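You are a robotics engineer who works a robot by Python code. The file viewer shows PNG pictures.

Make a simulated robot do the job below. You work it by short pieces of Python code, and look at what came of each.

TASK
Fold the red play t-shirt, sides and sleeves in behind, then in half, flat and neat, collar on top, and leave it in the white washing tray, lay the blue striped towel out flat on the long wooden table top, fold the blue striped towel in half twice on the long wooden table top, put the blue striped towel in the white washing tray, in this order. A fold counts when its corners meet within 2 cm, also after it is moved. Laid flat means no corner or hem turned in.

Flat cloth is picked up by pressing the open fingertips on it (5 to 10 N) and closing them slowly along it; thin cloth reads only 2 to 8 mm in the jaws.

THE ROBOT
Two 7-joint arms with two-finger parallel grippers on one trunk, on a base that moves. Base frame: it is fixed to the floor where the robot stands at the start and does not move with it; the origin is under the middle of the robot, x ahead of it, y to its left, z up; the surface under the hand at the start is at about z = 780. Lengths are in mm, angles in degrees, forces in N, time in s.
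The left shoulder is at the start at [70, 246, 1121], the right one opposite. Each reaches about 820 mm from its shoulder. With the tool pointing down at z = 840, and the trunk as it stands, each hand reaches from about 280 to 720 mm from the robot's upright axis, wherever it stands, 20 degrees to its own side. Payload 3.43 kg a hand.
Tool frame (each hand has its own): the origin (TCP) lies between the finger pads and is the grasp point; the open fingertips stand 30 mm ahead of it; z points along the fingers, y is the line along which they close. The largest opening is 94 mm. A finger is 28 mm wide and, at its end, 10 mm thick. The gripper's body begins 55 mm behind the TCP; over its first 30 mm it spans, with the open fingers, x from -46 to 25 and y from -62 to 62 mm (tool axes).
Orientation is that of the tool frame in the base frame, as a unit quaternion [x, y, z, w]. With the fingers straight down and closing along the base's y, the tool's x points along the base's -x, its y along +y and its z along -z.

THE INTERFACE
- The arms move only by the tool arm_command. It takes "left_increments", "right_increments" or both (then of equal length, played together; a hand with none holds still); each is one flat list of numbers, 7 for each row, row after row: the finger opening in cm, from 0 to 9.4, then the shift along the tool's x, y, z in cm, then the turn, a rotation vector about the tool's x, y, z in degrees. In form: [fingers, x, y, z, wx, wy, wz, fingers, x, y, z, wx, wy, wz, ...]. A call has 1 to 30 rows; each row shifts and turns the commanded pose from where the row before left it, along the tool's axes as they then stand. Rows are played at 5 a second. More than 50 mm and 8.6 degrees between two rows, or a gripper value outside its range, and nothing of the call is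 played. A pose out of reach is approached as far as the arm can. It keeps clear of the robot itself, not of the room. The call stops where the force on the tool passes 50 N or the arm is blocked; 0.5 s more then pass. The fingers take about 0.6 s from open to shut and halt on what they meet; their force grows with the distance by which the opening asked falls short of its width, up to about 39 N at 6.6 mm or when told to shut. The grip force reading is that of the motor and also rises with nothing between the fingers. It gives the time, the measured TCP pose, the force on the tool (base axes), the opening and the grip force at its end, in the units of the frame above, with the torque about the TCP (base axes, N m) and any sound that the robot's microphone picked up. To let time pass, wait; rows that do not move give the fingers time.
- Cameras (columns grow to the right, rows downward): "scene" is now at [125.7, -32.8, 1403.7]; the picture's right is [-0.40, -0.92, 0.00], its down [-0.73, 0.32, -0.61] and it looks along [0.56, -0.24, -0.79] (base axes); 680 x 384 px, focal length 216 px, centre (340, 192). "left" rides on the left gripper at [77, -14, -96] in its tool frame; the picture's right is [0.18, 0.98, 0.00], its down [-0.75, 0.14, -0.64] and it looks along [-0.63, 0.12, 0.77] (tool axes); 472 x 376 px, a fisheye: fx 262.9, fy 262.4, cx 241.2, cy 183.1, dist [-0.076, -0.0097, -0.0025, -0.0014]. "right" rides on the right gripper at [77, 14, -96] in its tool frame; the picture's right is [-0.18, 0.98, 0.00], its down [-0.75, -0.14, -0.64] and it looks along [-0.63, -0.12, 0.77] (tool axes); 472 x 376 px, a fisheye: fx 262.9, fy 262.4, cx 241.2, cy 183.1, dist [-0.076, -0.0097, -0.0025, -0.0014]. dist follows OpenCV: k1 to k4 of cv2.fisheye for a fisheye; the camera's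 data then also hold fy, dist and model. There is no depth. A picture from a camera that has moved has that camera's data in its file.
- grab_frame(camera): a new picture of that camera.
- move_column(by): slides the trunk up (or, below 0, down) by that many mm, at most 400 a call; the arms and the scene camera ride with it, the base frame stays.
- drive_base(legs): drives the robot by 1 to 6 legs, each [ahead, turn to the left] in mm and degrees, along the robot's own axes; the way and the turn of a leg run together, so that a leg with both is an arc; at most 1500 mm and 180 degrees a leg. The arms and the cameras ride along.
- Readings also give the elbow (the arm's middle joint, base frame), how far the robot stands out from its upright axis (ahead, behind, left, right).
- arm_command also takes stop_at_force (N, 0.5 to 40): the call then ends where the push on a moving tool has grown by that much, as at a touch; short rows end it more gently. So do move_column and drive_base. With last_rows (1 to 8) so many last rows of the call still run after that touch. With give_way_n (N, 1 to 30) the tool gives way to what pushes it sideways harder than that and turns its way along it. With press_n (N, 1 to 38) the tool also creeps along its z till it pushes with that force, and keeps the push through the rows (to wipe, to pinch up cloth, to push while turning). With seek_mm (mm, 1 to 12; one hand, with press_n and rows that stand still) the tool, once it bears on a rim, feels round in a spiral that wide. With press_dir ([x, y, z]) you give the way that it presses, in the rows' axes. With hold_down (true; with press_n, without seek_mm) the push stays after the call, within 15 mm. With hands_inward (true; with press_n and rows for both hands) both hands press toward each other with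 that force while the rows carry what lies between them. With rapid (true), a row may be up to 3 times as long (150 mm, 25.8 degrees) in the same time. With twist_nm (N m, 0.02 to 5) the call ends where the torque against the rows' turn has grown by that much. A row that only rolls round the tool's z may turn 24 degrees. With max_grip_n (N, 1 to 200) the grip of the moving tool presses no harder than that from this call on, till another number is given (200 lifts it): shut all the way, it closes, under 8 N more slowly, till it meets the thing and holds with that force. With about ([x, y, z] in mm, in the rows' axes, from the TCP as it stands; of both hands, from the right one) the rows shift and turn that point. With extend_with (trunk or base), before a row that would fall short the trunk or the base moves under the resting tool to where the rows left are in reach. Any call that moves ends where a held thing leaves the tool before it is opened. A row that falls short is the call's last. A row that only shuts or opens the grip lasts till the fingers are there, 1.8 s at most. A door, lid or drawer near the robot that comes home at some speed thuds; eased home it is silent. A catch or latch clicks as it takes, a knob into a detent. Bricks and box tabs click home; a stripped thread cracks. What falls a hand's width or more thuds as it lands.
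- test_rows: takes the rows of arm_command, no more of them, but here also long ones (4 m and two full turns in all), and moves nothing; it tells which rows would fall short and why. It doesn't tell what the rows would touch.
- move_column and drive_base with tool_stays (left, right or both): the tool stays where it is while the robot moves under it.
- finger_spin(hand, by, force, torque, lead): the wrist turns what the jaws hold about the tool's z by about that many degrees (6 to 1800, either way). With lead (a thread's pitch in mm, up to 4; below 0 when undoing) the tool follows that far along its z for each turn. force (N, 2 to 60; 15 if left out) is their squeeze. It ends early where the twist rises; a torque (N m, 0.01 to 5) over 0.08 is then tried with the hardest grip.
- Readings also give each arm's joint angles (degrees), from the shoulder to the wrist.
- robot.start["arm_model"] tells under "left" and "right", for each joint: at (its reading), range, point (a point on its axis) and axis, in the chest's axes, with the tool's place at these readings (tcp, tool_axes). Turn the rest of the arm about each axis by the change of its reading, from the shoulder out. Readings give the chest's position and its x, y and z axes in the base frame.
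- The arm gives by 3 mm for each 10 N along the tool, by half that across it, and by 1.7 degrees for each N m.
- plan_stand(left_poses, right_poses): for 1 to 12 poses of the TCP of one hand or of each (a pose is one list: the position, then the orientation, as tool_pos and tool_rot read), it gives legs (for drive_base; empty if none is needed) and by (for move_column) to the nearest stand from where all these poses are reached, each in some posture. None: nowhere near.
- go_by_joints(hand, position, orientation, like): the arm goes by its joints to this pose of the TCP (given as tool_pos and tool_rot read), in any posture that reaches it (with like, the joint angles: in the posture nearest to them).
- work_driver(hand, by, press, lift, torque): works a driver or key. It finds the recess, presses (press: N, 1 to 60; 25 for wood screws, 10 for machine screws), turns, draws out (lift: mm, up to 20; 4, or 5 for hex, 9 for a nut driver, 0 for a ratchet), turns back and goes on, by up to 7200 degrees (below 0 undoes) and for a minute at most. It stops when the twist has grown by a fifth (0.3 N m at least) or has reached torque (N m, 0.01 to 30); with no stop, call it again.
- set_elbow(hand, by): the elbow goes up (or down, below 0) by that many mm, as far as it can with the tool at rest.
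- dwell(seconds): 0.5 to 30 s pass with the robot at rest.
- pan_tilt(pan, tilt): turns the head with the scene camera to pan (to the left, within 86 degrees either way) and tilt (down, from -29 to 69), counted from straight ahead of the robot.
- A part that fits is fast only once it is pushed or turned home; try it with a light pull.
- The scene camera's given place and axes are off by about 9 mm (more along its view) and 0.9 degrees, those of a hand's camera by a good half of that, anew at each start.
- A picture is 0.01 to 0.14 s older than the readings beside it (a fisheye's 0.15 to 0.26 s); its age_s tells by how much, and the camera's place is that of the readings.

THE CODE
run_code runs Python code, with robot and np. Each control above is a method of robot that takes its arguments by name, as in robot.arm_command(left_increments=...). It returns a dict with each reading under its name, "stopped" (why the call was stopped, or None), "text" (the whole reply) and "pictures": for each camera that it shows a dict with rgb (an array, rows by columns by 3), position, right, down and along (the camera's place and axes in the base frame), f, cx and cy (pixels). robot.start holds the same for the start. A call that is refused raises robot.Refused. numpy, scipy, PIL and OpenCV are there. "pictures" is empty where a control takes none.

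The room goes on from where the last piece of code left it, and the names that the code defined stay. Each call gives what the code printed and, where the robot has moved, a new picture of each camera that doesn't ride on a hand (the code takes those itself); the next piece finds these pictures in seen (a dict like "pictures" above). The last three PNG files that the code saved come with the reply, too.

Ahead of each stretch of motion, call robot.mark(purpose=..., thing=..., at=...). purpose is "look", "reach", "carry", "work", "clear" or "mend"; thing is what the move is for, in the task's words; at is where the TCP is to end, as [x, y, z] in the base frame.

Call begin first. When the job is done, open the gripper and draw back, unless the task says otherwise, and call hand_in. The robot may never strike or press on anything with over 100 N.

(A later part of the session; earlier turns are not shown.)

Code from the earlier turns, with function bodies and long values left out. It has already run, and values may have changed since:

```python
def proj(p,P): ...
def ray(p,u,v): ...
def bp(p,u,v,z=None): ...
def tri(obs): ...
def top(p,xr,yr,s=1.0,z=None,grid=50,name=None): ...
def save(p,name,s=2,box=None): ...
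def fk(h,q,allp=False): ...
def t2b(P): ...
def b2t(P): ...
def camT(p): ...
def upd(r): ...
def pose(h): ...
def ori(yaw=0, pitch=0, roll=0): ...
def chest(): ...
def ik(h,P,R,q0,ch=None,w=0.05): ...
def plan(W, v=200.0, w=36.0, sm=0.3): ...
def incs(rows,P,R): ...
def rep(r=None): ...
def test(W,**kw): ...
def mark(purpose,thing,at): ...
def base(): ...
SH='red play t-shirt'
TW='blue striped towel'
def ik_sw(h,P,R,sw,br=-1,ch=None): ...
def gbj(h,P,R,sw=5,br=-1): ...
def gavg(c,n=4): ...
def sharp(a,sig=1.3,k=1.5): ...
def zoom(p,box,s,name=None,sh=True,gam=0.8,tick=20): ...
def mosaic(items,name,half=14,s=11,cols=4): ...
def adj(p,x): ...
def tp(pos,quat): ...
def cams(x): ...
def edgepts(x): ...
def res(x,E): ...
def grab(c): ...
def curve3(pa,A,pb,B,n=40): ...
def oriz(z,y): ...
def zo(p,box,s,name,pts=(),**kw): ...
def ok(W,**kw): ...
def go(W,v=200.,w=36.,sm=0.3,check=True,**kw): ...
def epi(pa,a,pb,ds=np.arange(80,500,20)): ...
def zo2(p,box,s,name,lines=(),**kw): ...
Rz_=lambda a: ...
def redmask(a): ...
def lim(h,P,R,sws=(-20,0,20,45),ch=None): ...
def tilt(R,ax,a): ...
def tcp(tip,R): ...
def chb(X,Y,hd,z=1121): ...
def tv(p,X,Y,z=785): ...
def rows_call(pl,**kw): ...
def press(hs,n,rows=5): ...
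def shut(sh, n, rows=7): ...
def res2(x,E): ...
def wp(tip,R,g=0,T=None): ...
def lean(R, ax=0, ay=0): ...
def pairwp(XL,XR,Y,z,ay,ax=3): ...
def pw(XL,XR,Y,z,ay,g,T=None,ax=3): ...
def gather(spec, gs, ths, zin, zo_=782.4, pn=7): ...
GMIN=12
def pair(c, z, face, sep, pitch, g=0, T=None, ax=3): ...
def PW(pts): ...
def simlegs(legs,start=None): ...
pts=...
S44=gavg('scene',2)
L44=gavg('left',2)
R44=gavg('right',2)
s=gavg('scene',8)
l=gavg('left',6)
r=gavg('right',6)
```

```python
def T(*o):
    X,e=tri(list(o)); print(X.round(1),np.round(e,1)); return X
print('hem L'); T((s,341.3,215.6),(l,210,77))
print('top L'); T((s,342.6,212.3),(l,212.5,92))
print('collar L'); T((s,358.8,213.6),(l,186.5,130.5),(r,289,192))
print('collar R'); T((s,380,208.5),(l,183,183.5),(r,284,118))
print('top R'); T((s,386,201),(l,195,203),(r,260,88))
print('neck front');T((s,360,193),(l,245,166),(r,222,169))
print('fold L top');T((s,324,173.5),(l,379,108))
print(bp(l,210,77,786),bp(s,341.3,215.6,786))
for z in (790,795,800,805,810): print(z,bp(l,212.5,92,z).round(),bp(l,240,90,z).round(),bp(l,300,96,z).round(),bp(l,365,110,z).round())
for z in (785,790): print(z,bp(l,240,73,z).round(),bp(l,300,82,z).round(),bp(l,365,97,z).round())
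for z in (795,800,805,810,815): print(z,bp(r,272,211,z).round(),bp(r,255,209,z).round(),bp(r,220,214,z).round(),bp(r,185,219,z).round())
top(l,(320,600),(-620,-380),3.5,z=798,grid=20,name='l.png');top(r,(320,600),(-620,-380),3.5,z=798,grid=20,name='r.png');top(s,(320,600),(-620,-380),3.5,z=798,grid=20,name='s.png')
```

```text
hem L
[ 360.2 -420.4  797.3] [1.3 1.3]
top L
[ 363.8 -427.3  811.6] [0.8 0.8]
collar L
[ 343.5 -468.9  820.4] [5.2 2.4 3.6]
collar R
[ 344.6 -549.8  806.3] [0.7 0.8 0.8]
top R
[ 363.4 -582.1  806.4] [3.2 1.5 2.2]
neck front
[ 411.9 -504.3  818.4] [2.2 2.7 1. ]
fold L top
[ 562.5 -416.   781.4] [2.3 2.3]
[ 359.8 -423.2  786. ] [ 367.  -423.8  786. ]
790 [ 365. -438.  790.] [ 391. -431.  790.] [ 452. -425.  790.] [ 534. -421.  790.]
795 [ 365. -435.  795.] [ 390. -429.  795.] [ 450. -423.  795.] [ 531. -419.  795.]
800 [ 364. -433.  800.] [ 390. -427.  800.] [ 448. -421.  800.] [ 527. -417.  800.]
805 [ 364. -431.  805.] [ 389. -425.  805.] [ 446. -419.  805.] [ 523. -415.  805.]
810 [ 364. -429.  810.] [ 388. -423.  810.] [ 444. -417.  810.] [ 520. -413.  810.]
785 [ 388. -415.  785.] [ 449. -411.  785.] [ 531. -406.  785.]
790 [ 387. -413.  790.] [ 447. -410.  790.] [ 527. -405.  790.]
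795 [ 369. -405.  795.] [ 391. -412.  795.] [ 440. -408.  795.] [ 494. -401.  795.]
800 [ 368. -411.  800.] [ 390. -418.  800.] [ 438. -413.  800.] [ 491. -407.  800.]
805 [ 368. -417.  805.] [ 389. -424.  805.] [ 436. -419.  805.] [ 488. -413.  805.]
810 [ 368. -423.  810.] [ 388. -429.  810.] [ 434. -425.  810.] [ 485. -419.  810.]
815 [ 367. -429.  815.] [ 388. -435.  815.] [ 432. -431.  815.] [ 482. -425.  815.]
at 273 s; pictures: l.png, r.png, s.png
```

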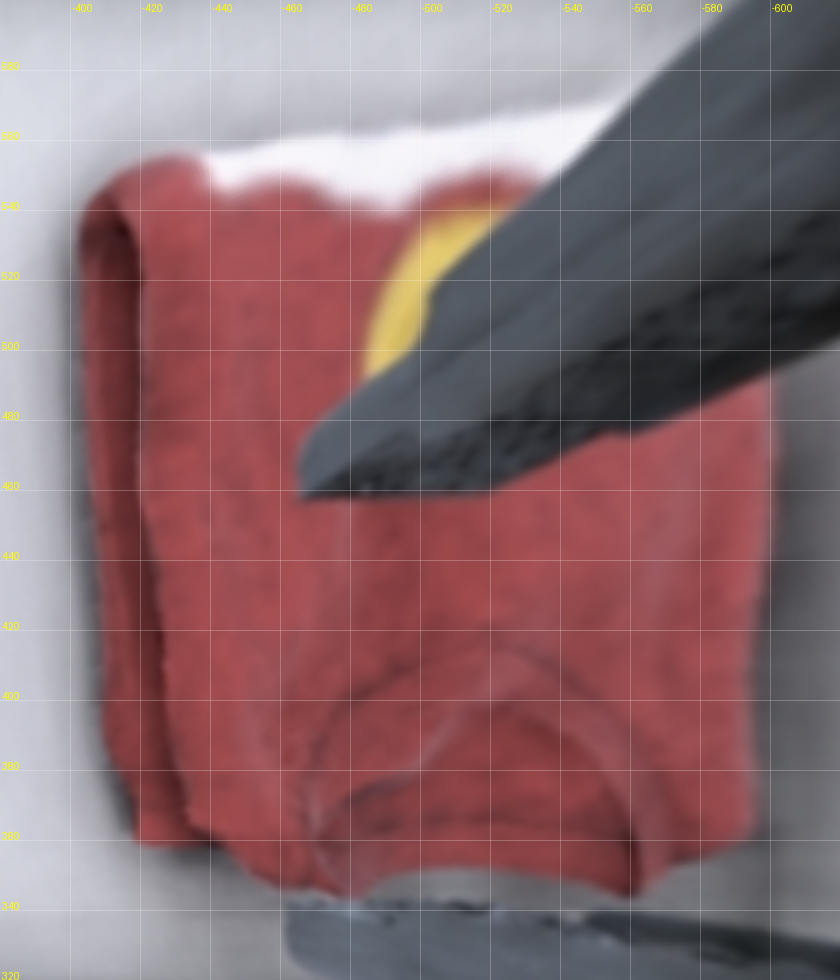

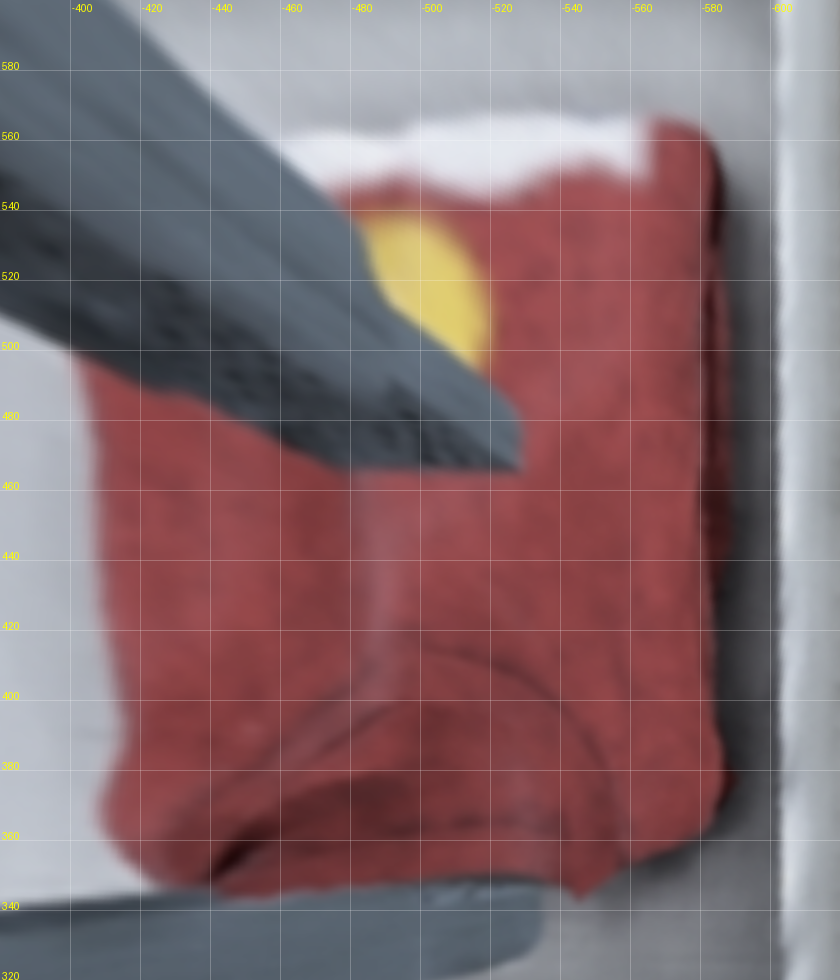

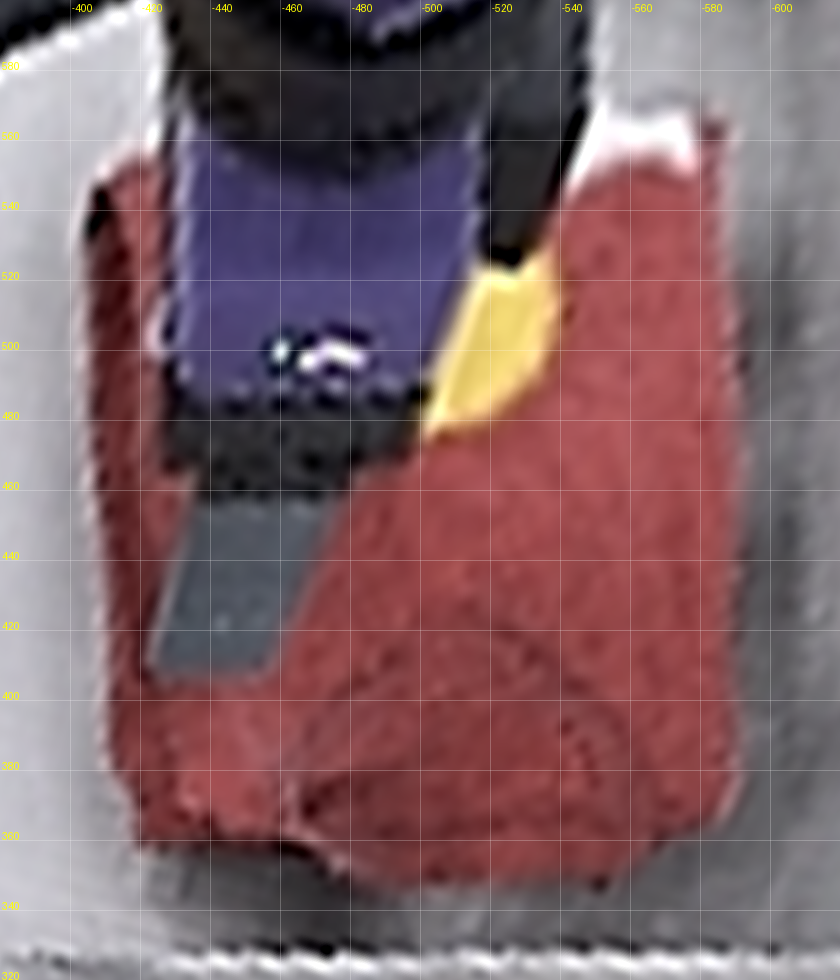

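```python
print(SH,'|',TW)
R=ori(-90)
mark('work',SH,[400,-450,826])
go({'left':[wp([400,-450,850],R,52),wp([400,-450,803],R,52,0.8)]},v=120)
press(['left'],4,6)
l=gavg('left',3); r=gavg('right',3)
zoom(l,(0,0,472,376),2,'l.png'); zoom(r,(80,70,310,230),4,'r.png',tick=10)
```

```text
red play t-shirt | blue striped towel
left [ 400.1 -450.3  833.5] z [-0.0, -0.0, -1.0] y [1.0, 0.0, -0.0] open 51.6 grip 0.0 F [-0.6  0.4  0.8] q [76, 16, 93, 78, -71, -104, 28] el [ 339.6 -121.2 1051. ]
right [ 378.5 -587.   935.3] z [0.07, 0.05, -1.0] y [-1.0, -0.0, -0.07] open 60.3 grip 0.1 F [ 0.1 -0.4 -0.1] q [100, 33, 77, 86, -52, -94, -33] el [  61.  -734.9 1159. ]
left [ 400.  -450.3  830.6] z [-0.0, -0.0, -1.0] y [1.0, 0.0, -0.0] open 51.6 grip 0.0 F [-0.4  0.9  1. ] q [75, 15, 93, 77, -71, -104, 27] el [ 339.6 -121.2 1050. ]
right [ 378.4 -587.   935.3] z [0.07, 0.05, -1.0] y [-1.0, -0.0, -0.07] open 60.3 grip 0.1 F [ 0.2 -0.6 -0.1] q [100, 33, 77, 86, -52, -94, -33] el [  61.  -734.9 1159. ]
at 277 s; pictures: scene, l.png, r.png
```

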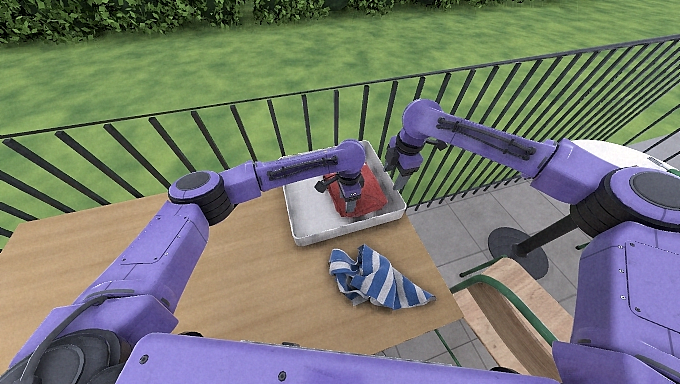

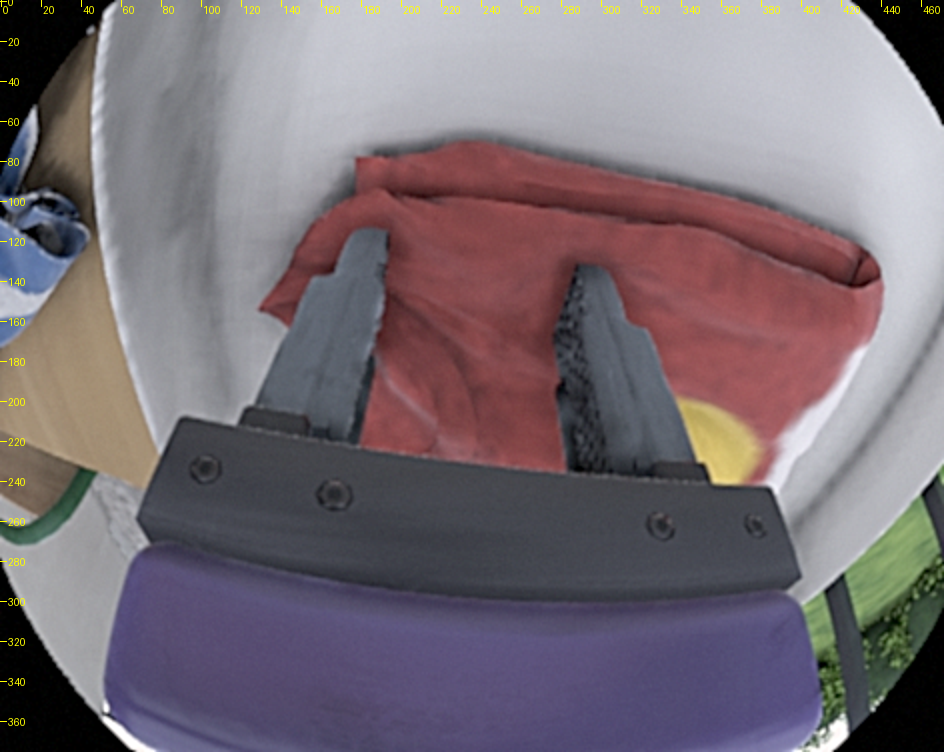

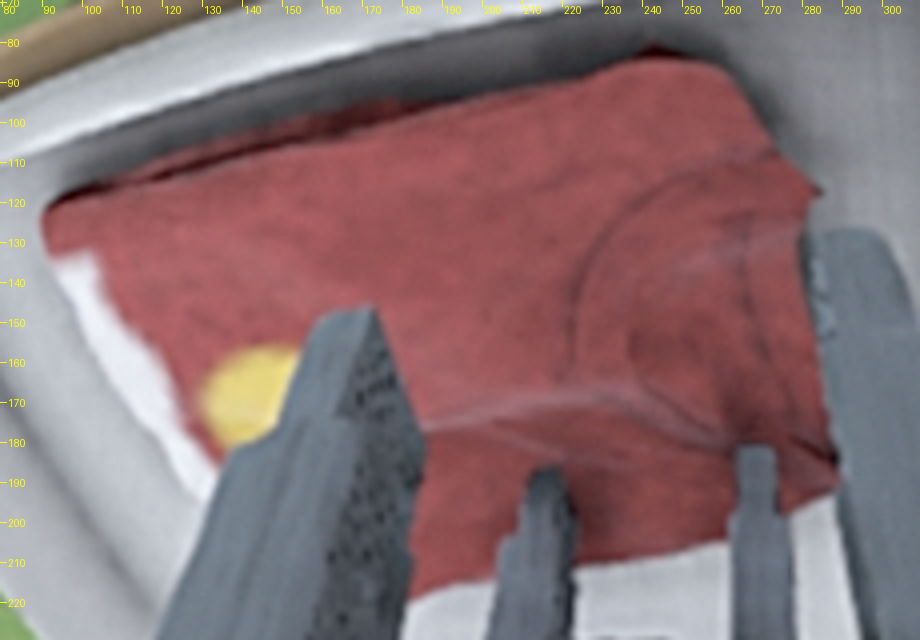

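```python
l2=l
for z in (786,790,795,800): print(z,bp(l2,178,78,z).round(1),bp(l2,191,94,z).round(1))
zoom(l2,(110,55,300,180),6,'l.png',tick=10)
top(l2,(320,600),(-560,-380),4,z=795,grid=20,name='r.png')
```

```text
786 [ 359.2 -422.7  786. ] [ 368.  -431.9  786. ]
790 [ 359.9 -421.4  790. ] [ 368.5 -430.3  790. ]
795 [ 360.8 -419.7  795. ] [ 369.1 -428.3  795. ]
800 [ 361.8 -418.   800. ] [ 369.7 -426.3  800. ]
at 277 s; pictures: l.png, r.png
```

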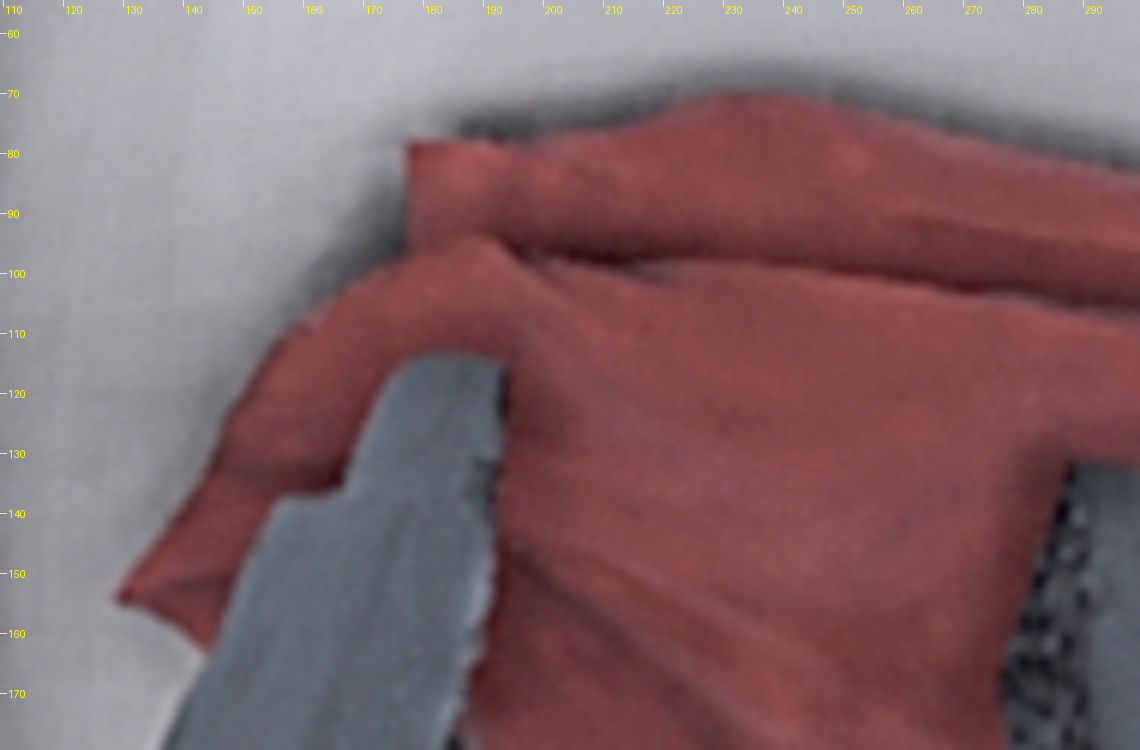

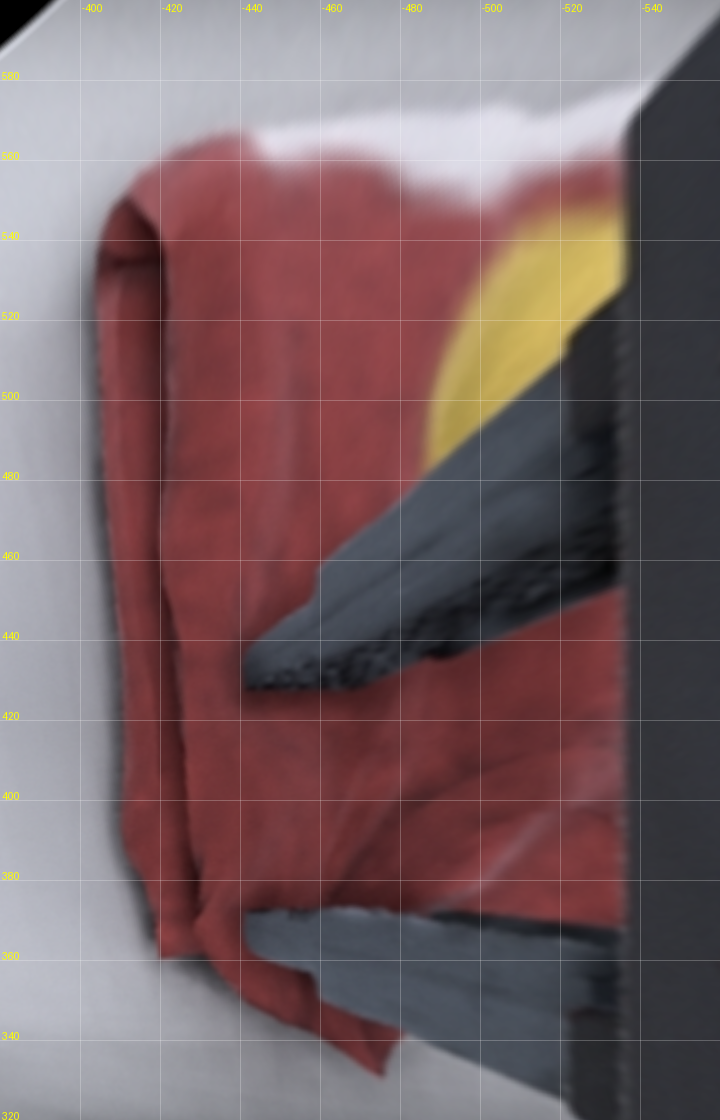

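```python
mark('clear',SH,[400,-420,975])
go({'left':[wp([400,-450,850],ori(-90),52),wp([395,-410,945],ori(-90),40)],'right':[wp([380,-587,915],pose('right')[1],50),wp([370,-600,950],ori(90),36)]},v=150)
l=gavg('left',3); r=gavg('right',3); s=gavg('scene',4)
zoom(l,(170,60,400,230),4,'l.png',tick=10); zoom(r,(80,70,310,230),4,'r.png',tick=10); zoom(s,(305,150,405,230),8,'s.png',tick=10)
```

```text
left [ 394.2 -410.3  973.9] z [0.0, 0.0, -1.0] y [1.0, -0.0, 0.0] open 39.6 grip 0.0 F [ 0.   0.  -0.1] q [91, 24, 96, 90, -49, -118, 38] el [ 354.4  -78.7 1128. ]
right [ 370.9 -599.8  979.9] z [-0.0, -0.0, -1.0] y [-1.0, -0.0, 0.0] open 37.5 grip 0.1 F [ 0.   0.3 -0.4] q [106, 31, 76, 84, -43, -104, -30] el [  61.8 -727.4 1187. ]
at 279 s; pictures: scene, l.png, r.png, s.png
```

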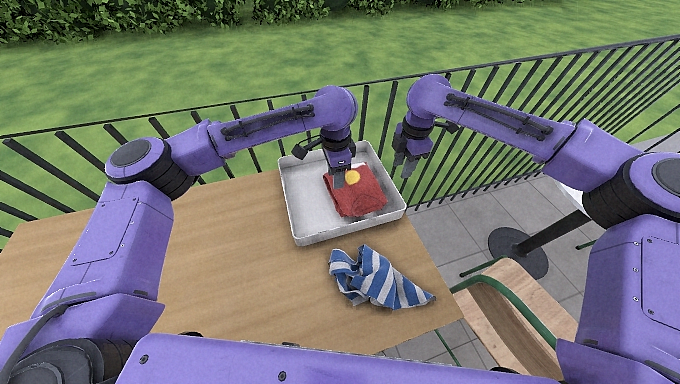

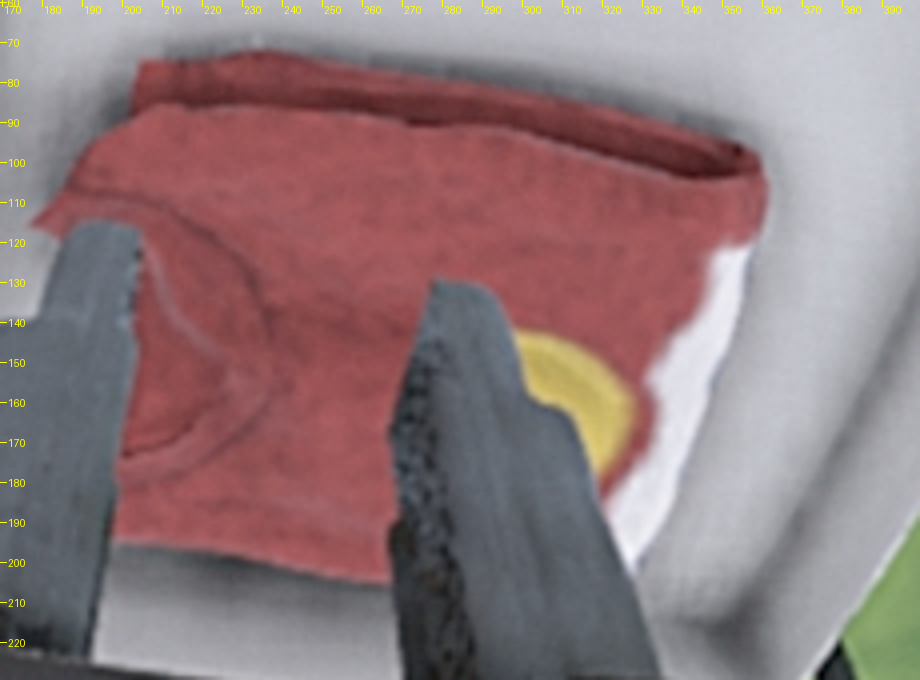

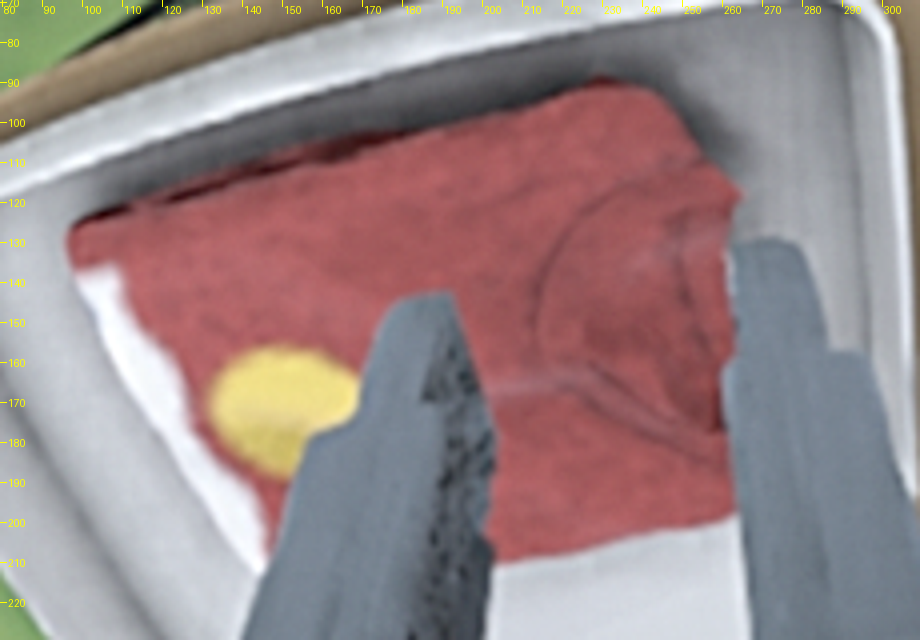

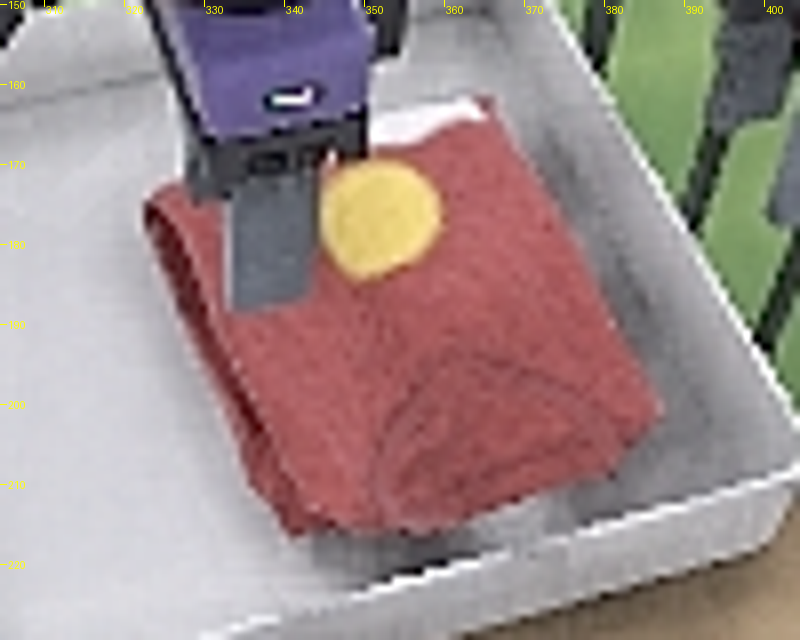

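```python
S_tray=s
mark('reach',TW,[232,-542,980])
r=upd(robot.drive_base(legs=[[-150,0]])); rep(r); print(base(),r['stopped'])
l=gavg('left',4); r=gavg('right',4); s=gavg('scene',6)
zoom(l,(0,0,472,260),2.6,'l.png'); zoom(r,(0,0,472,260),2.6,'r.png'); zoom(s,(300,170,440,270),8,'s.png',tick=10)
```

```text
left [ 258.3 -353.5  972.1] z [-0.0, 0.0, -1.0] y [1.0, -0.0, -0.0] open 39.6 grip 0.1 F [-0.2  0.6  0.1] q [91, 24, 96, 90, -49, -118, 38] el [ 215.3  -21.2 1128. ]
right [ 234.3 -543.5  978. ] z [-0.01, 0.0, -1.0] y [-1.0, -0.0, 0.01] open 37.5 grip 0.0 F [-0.2 -0.6  0.3] q [106, 31, 76, 84, -43, -104, -30] el [ -77.  -670.9 1187. ]
(array([-233.8, -204.8]), -22.500000000000004) None
at 281 s; pictures: scene, l.png, r.png, s.png
```

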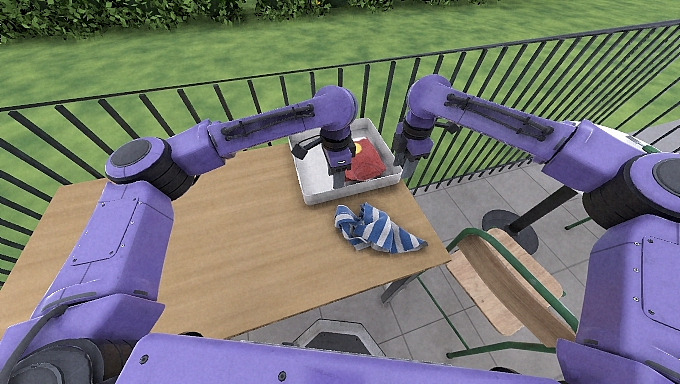

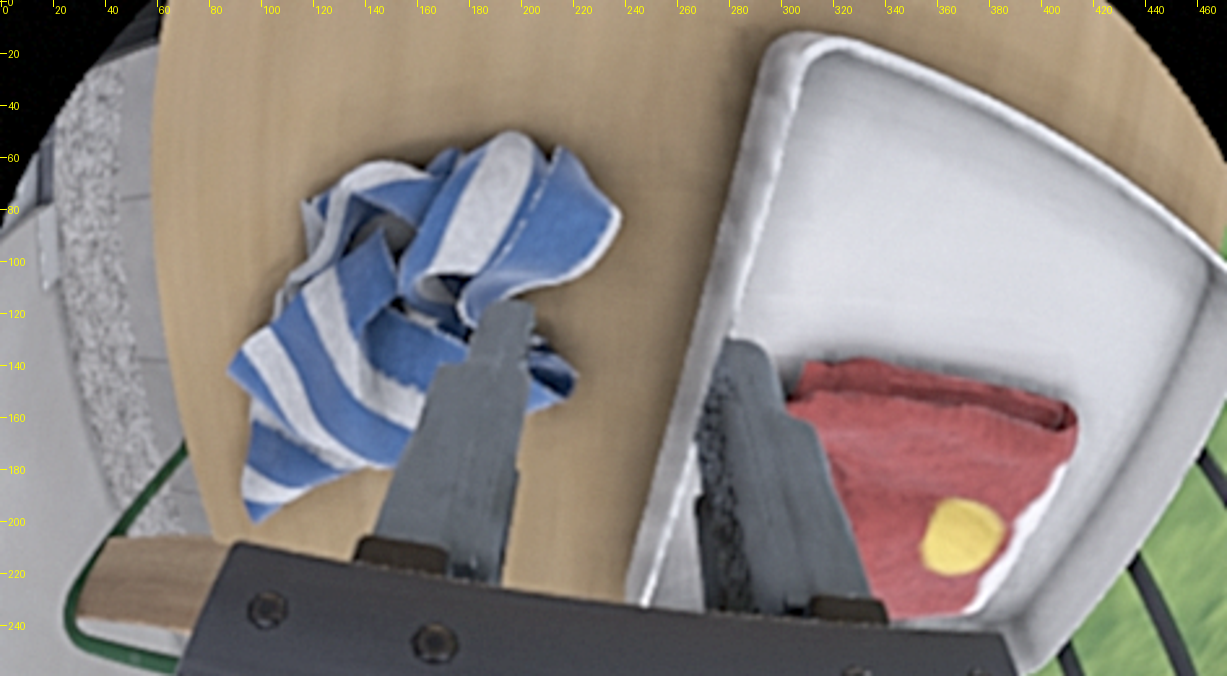

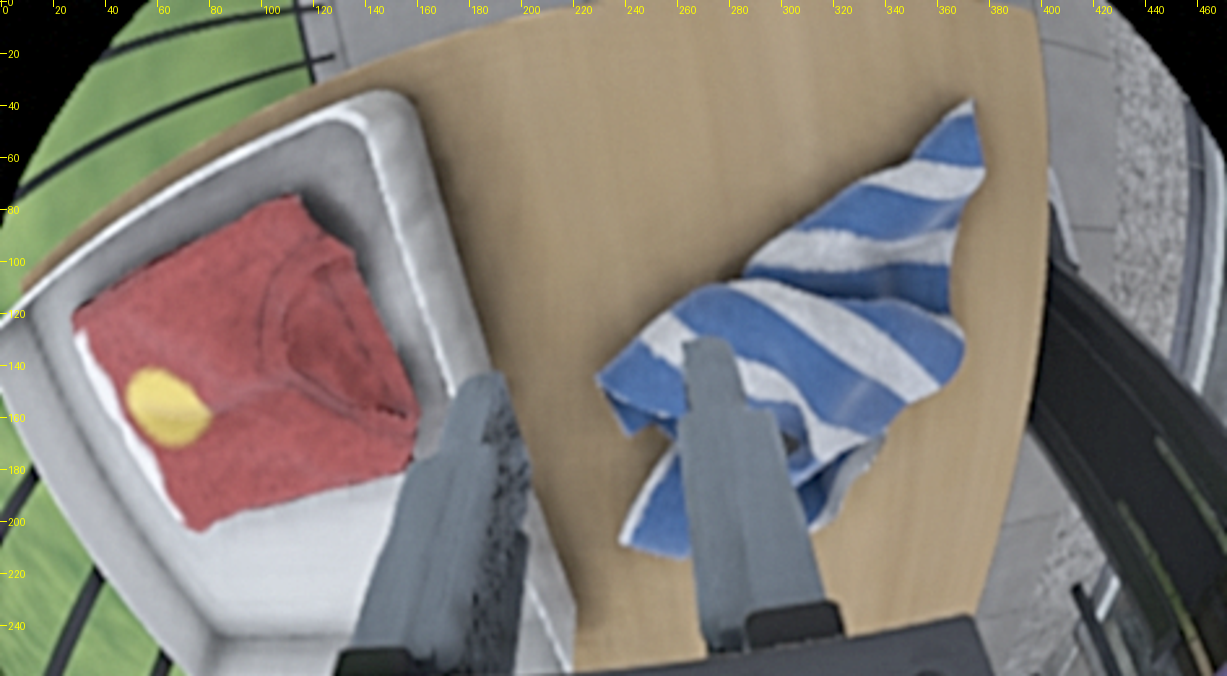

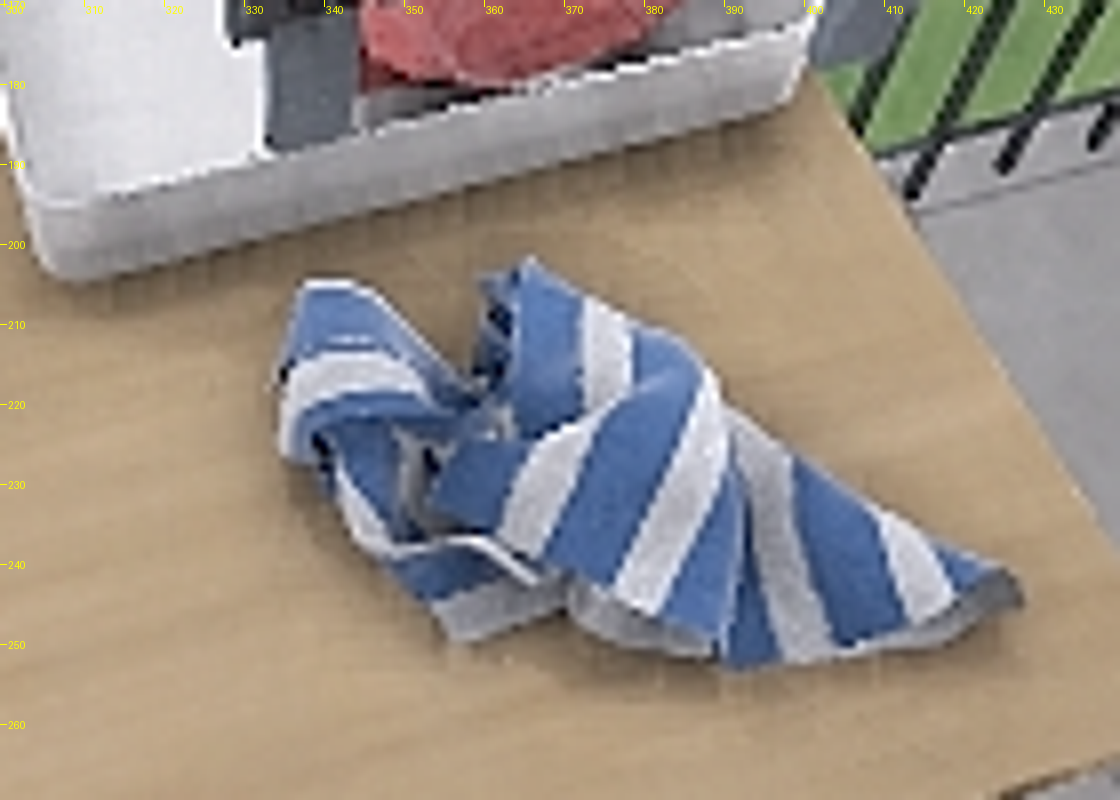

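```python
l=gavg('left',8); r=gavg('right',8); s=gavg('scene',8)
zoom(l,(75,40,250,210),6,'l.png',tick=10); zoom(r,(220,25,395,225),5.4,'r.png',tick=10); top(s,(30,280),(-620,-310),3.6,z=790,grid=20,name='s.png')
```

```text
at 281 s; pictures: l.png, r.png, s.png
```

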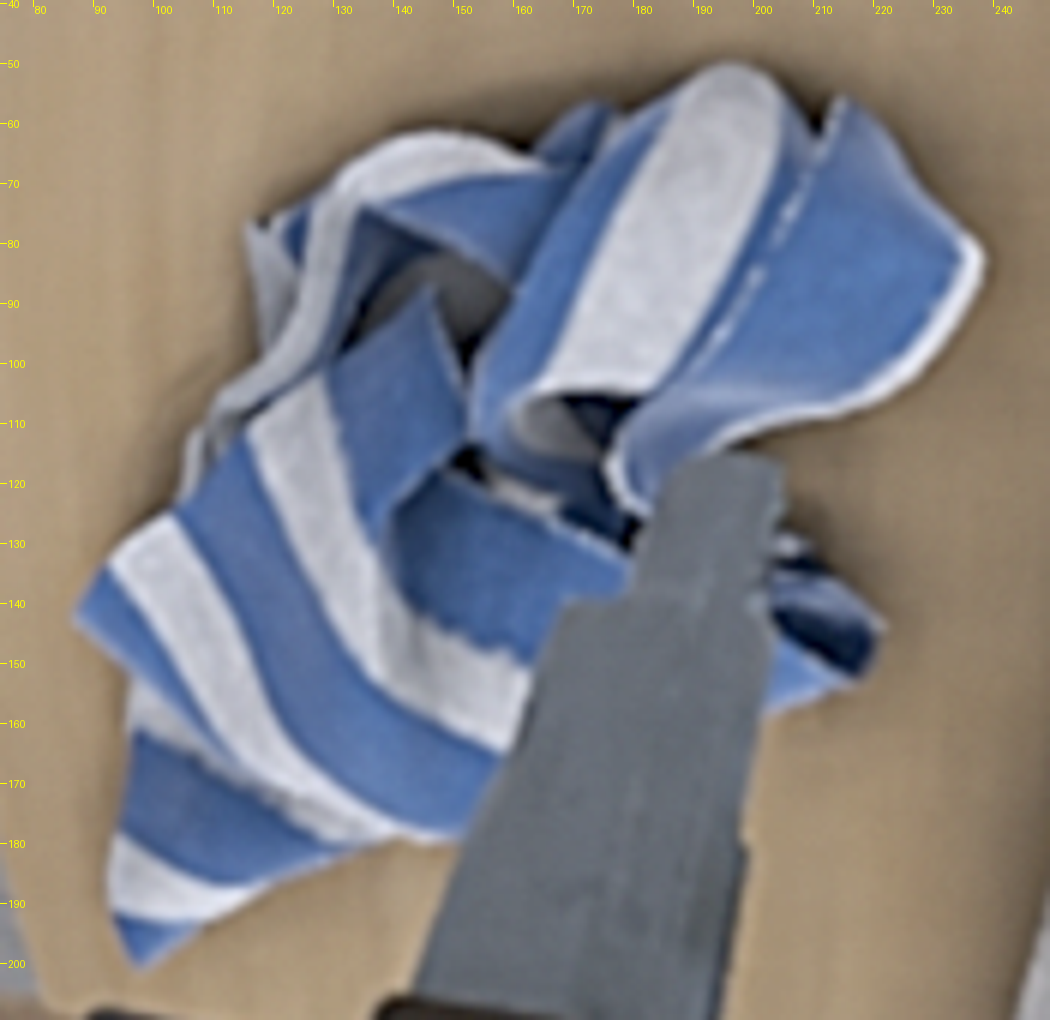

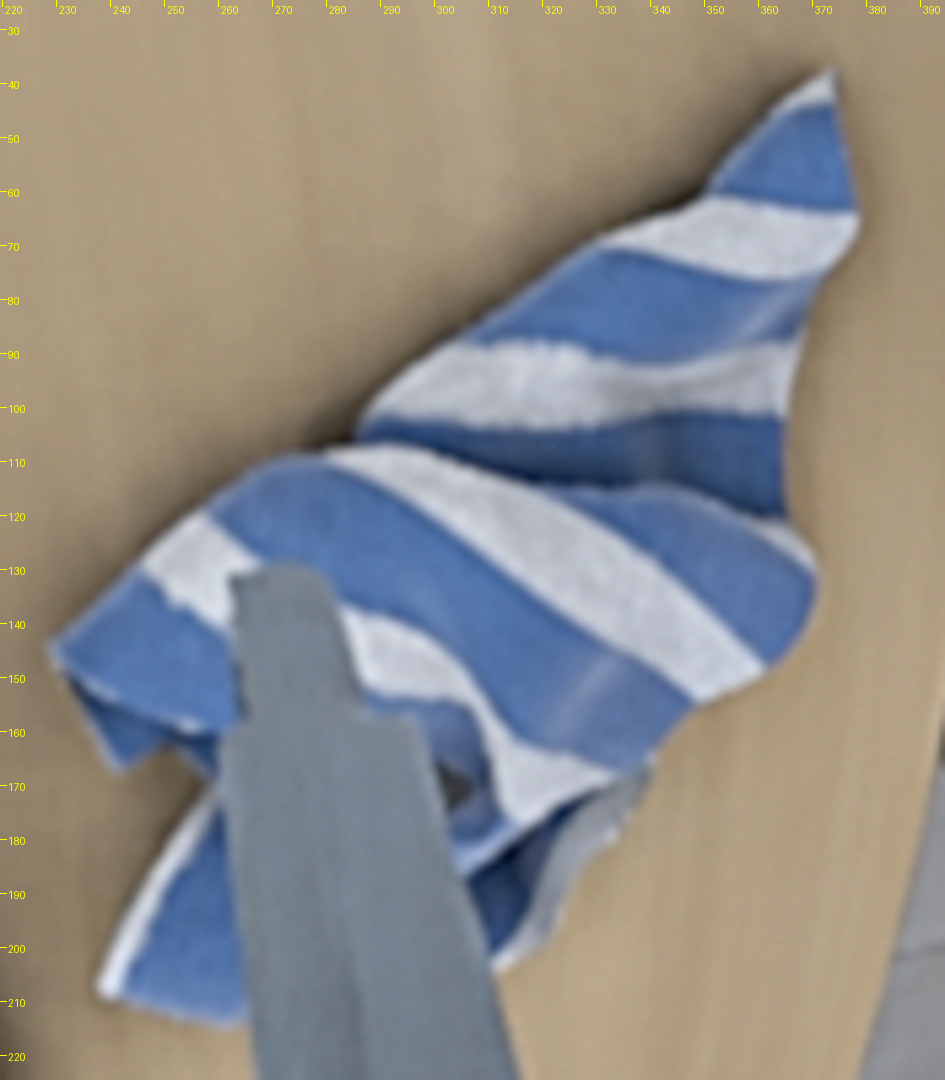

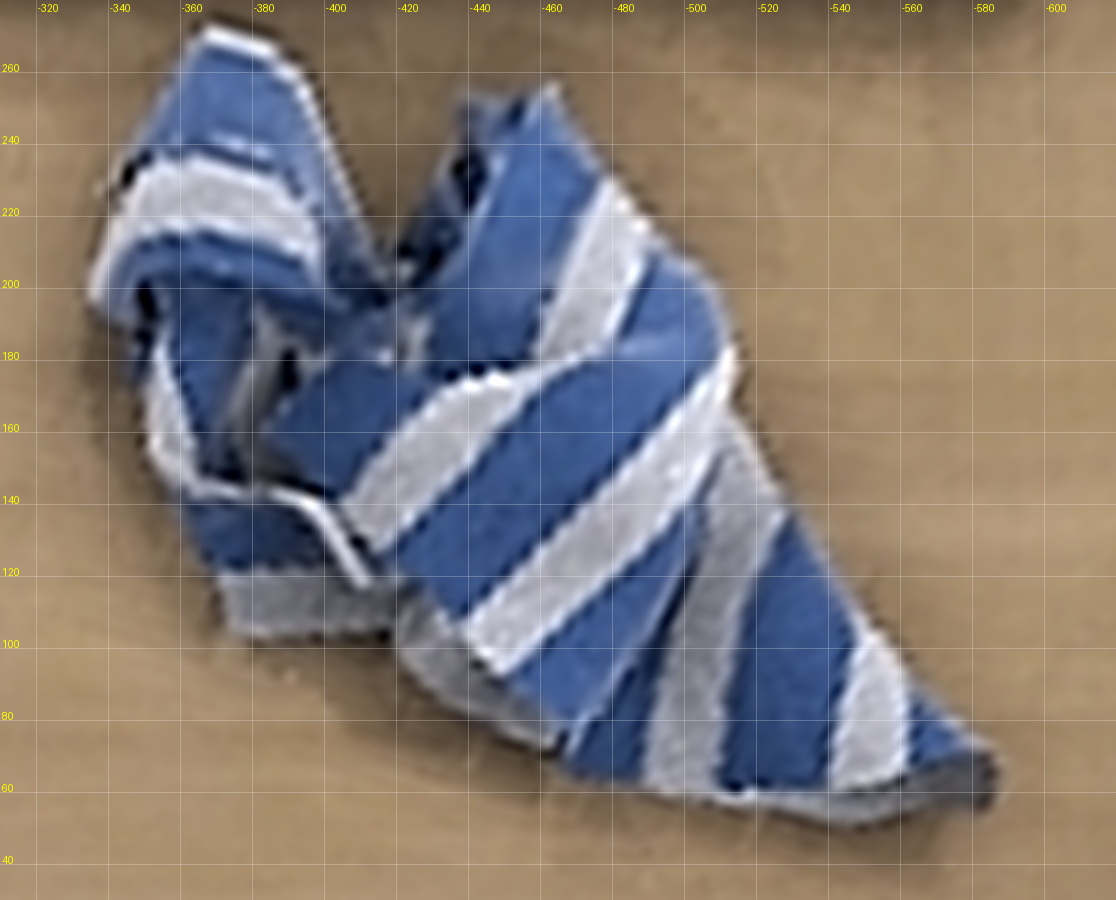

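```python
print('B'); B=T((s,355.3,250),(l,116,76)); print(bp(s,355.3,250,782).round(1),bp(l,116,76,782).round(1),bp(r,311,204.5,782).round(1))
print('B edge',bp(s,362,248,782).round(1),bp(s,369,245,782).round(1),bp(l,118,95,782).round(1))
print('A'); A=T((s,427,244.5),(r,373.7,37.5)); print(bp(s,427,245,782).round(1),bp(r,373.7,37.5,782).round(1),bp(l,97,201,790).round(1))
T((s,425,240),(l,97,201))
print('A edge',[bp(s,u,v,782).round(1) for u,v in [(427,245),(421,248),(415,250.5),(405,251.5)]])
print('C');T((s,353,231),(l,146,87))
print('overhang'); 
print(T((s,350,237.5),(l,131,70)),T((s,358,236.7),(l,124,95)))
for h,P,R in [('left',tcp([118,-386,782],ori(-90)),ori(-90)),('right',tcp([68,-580,782],ori(90)),ori(90))]:
    lim(h,P,R)
    lim(h,P+[0,0,400],R)
print(GMIN)
```

```text
B
[ 108.4 -374.6  780.8] [1.8 1.8]
[ 107.6 -372.6  782. ] [ 109.1 -376.1  782. ] [ 148.9 -322.3  782. ]
B edge [ 107.6 -394.   782. ] [ 110.2 -417.8  782. ] [ 112.4 -402.4  782. ]
A
[  58.3 -584.2  788.9] [0.4 0.4]
[  58.6 -587.5  782. ] [  54.8 -582.9  782. ] [  56.2 -594.4  790. ]
[  67.3 -576.2  806.6] [0.4 0.4]
A edge [array([  58.6, -587.5,  782. ]), array([  55.4, -565. ,  782. ]), array([  53.7, -543.7,  782. ]), array([  59.7, -513.4,  782. ])]
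C
[ 158.5 -381.2  804.1] [0.5 0.5]
overhang
[ 139.7 -362.9  806.1] [2.7 2.7]
[ 133.8 -388.7  811.5] [0.5 0.5]
[ 139.7 -362.9  806.1] [ 133.8 -388.7  811.5]
left [118.0, -386.0, 812.0] sw-20: e0 m38(j2) el[186, -57, 997] | sw0: e0 m38(j2) el[207, -69, 1069] | sw20: e0 m33(j2) el[204, -93, 1142] | sw45: e0 m21(j2) el[168, -135, 1219]
left [118.0, -386.0, 1212.0] sw-20: e1 m-15(j6) el[179, -106, 1226] | sw0: e0 m8(j6) el[175, -94, 1246] | sw20: e0 m31(j6) el[150, -69, 1297] | sw45: e0 m25(j1) el[97, -55, 1353]
right [68.0, -580.0, 812.0] sw-20: e0 m19(j3) el[-238, -718, 992] | sw0: e0 m25(j4) el[-218, -741, 1073] | sw20: e0 m25(j4) el[-186, -737, 1155] | sw45: e0 m25(j4) el[-138, -693, 1242]
right [68.0, -580.0, 1212.0] sw-20: e1 m-15(j6) el[-180, -718, 1222] | sw0: e0 m7(j6) el[-195, -714, 1242] | sw20: e0 m18(j1) el[-234, -686, 1300] | sw45: e0 m0(j1) el[-260, -630, 1355]
12
at 281 s; pictures: none, as the robot has not moved
```

```python
RL=ori(-90); RR=ori(90)
mark('reach',TW,[112,-388,875])
go({'left':[wp([150,-380,900],RL,28),wp([112,-388,845],RL,26)],'right':[wp([110,-575,905],RR,36),wp([58,-576,845],RR,36)]},v=180)
l=gavg('left',5); r=gavg('right',5); s=gavg('scene',4)
zoom(l,(120,20,360,230),4.5,'l.png',tick=10); zoom(r,(120,20,360,230),4.5,'r.png',tick=10)
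```

```text
left [ 109.3 -386.7  876.3] z [0.0, -0.0, -1.0] y [1.0, 0.0, 0.0] open 26.7 grip 0.0 F [-0.1  0.3 -0.1] q [83, 15, 87, 105, -65, -105, 55] el [ 206.6  -66.  1087. ]
right [  55.9 -574.4  876. ] z [0.0, -0.0, -1.0] y [-1.0, -0.0, -0.0] open 37.5 grip 0.1 F [-0.1 -0.6  0.4] q [100, 65, 69, 125, -66, -93, -26] el [-224.7 -744.2 1139. ]
at 283 s; pictures: scene, l.png, r.png
```

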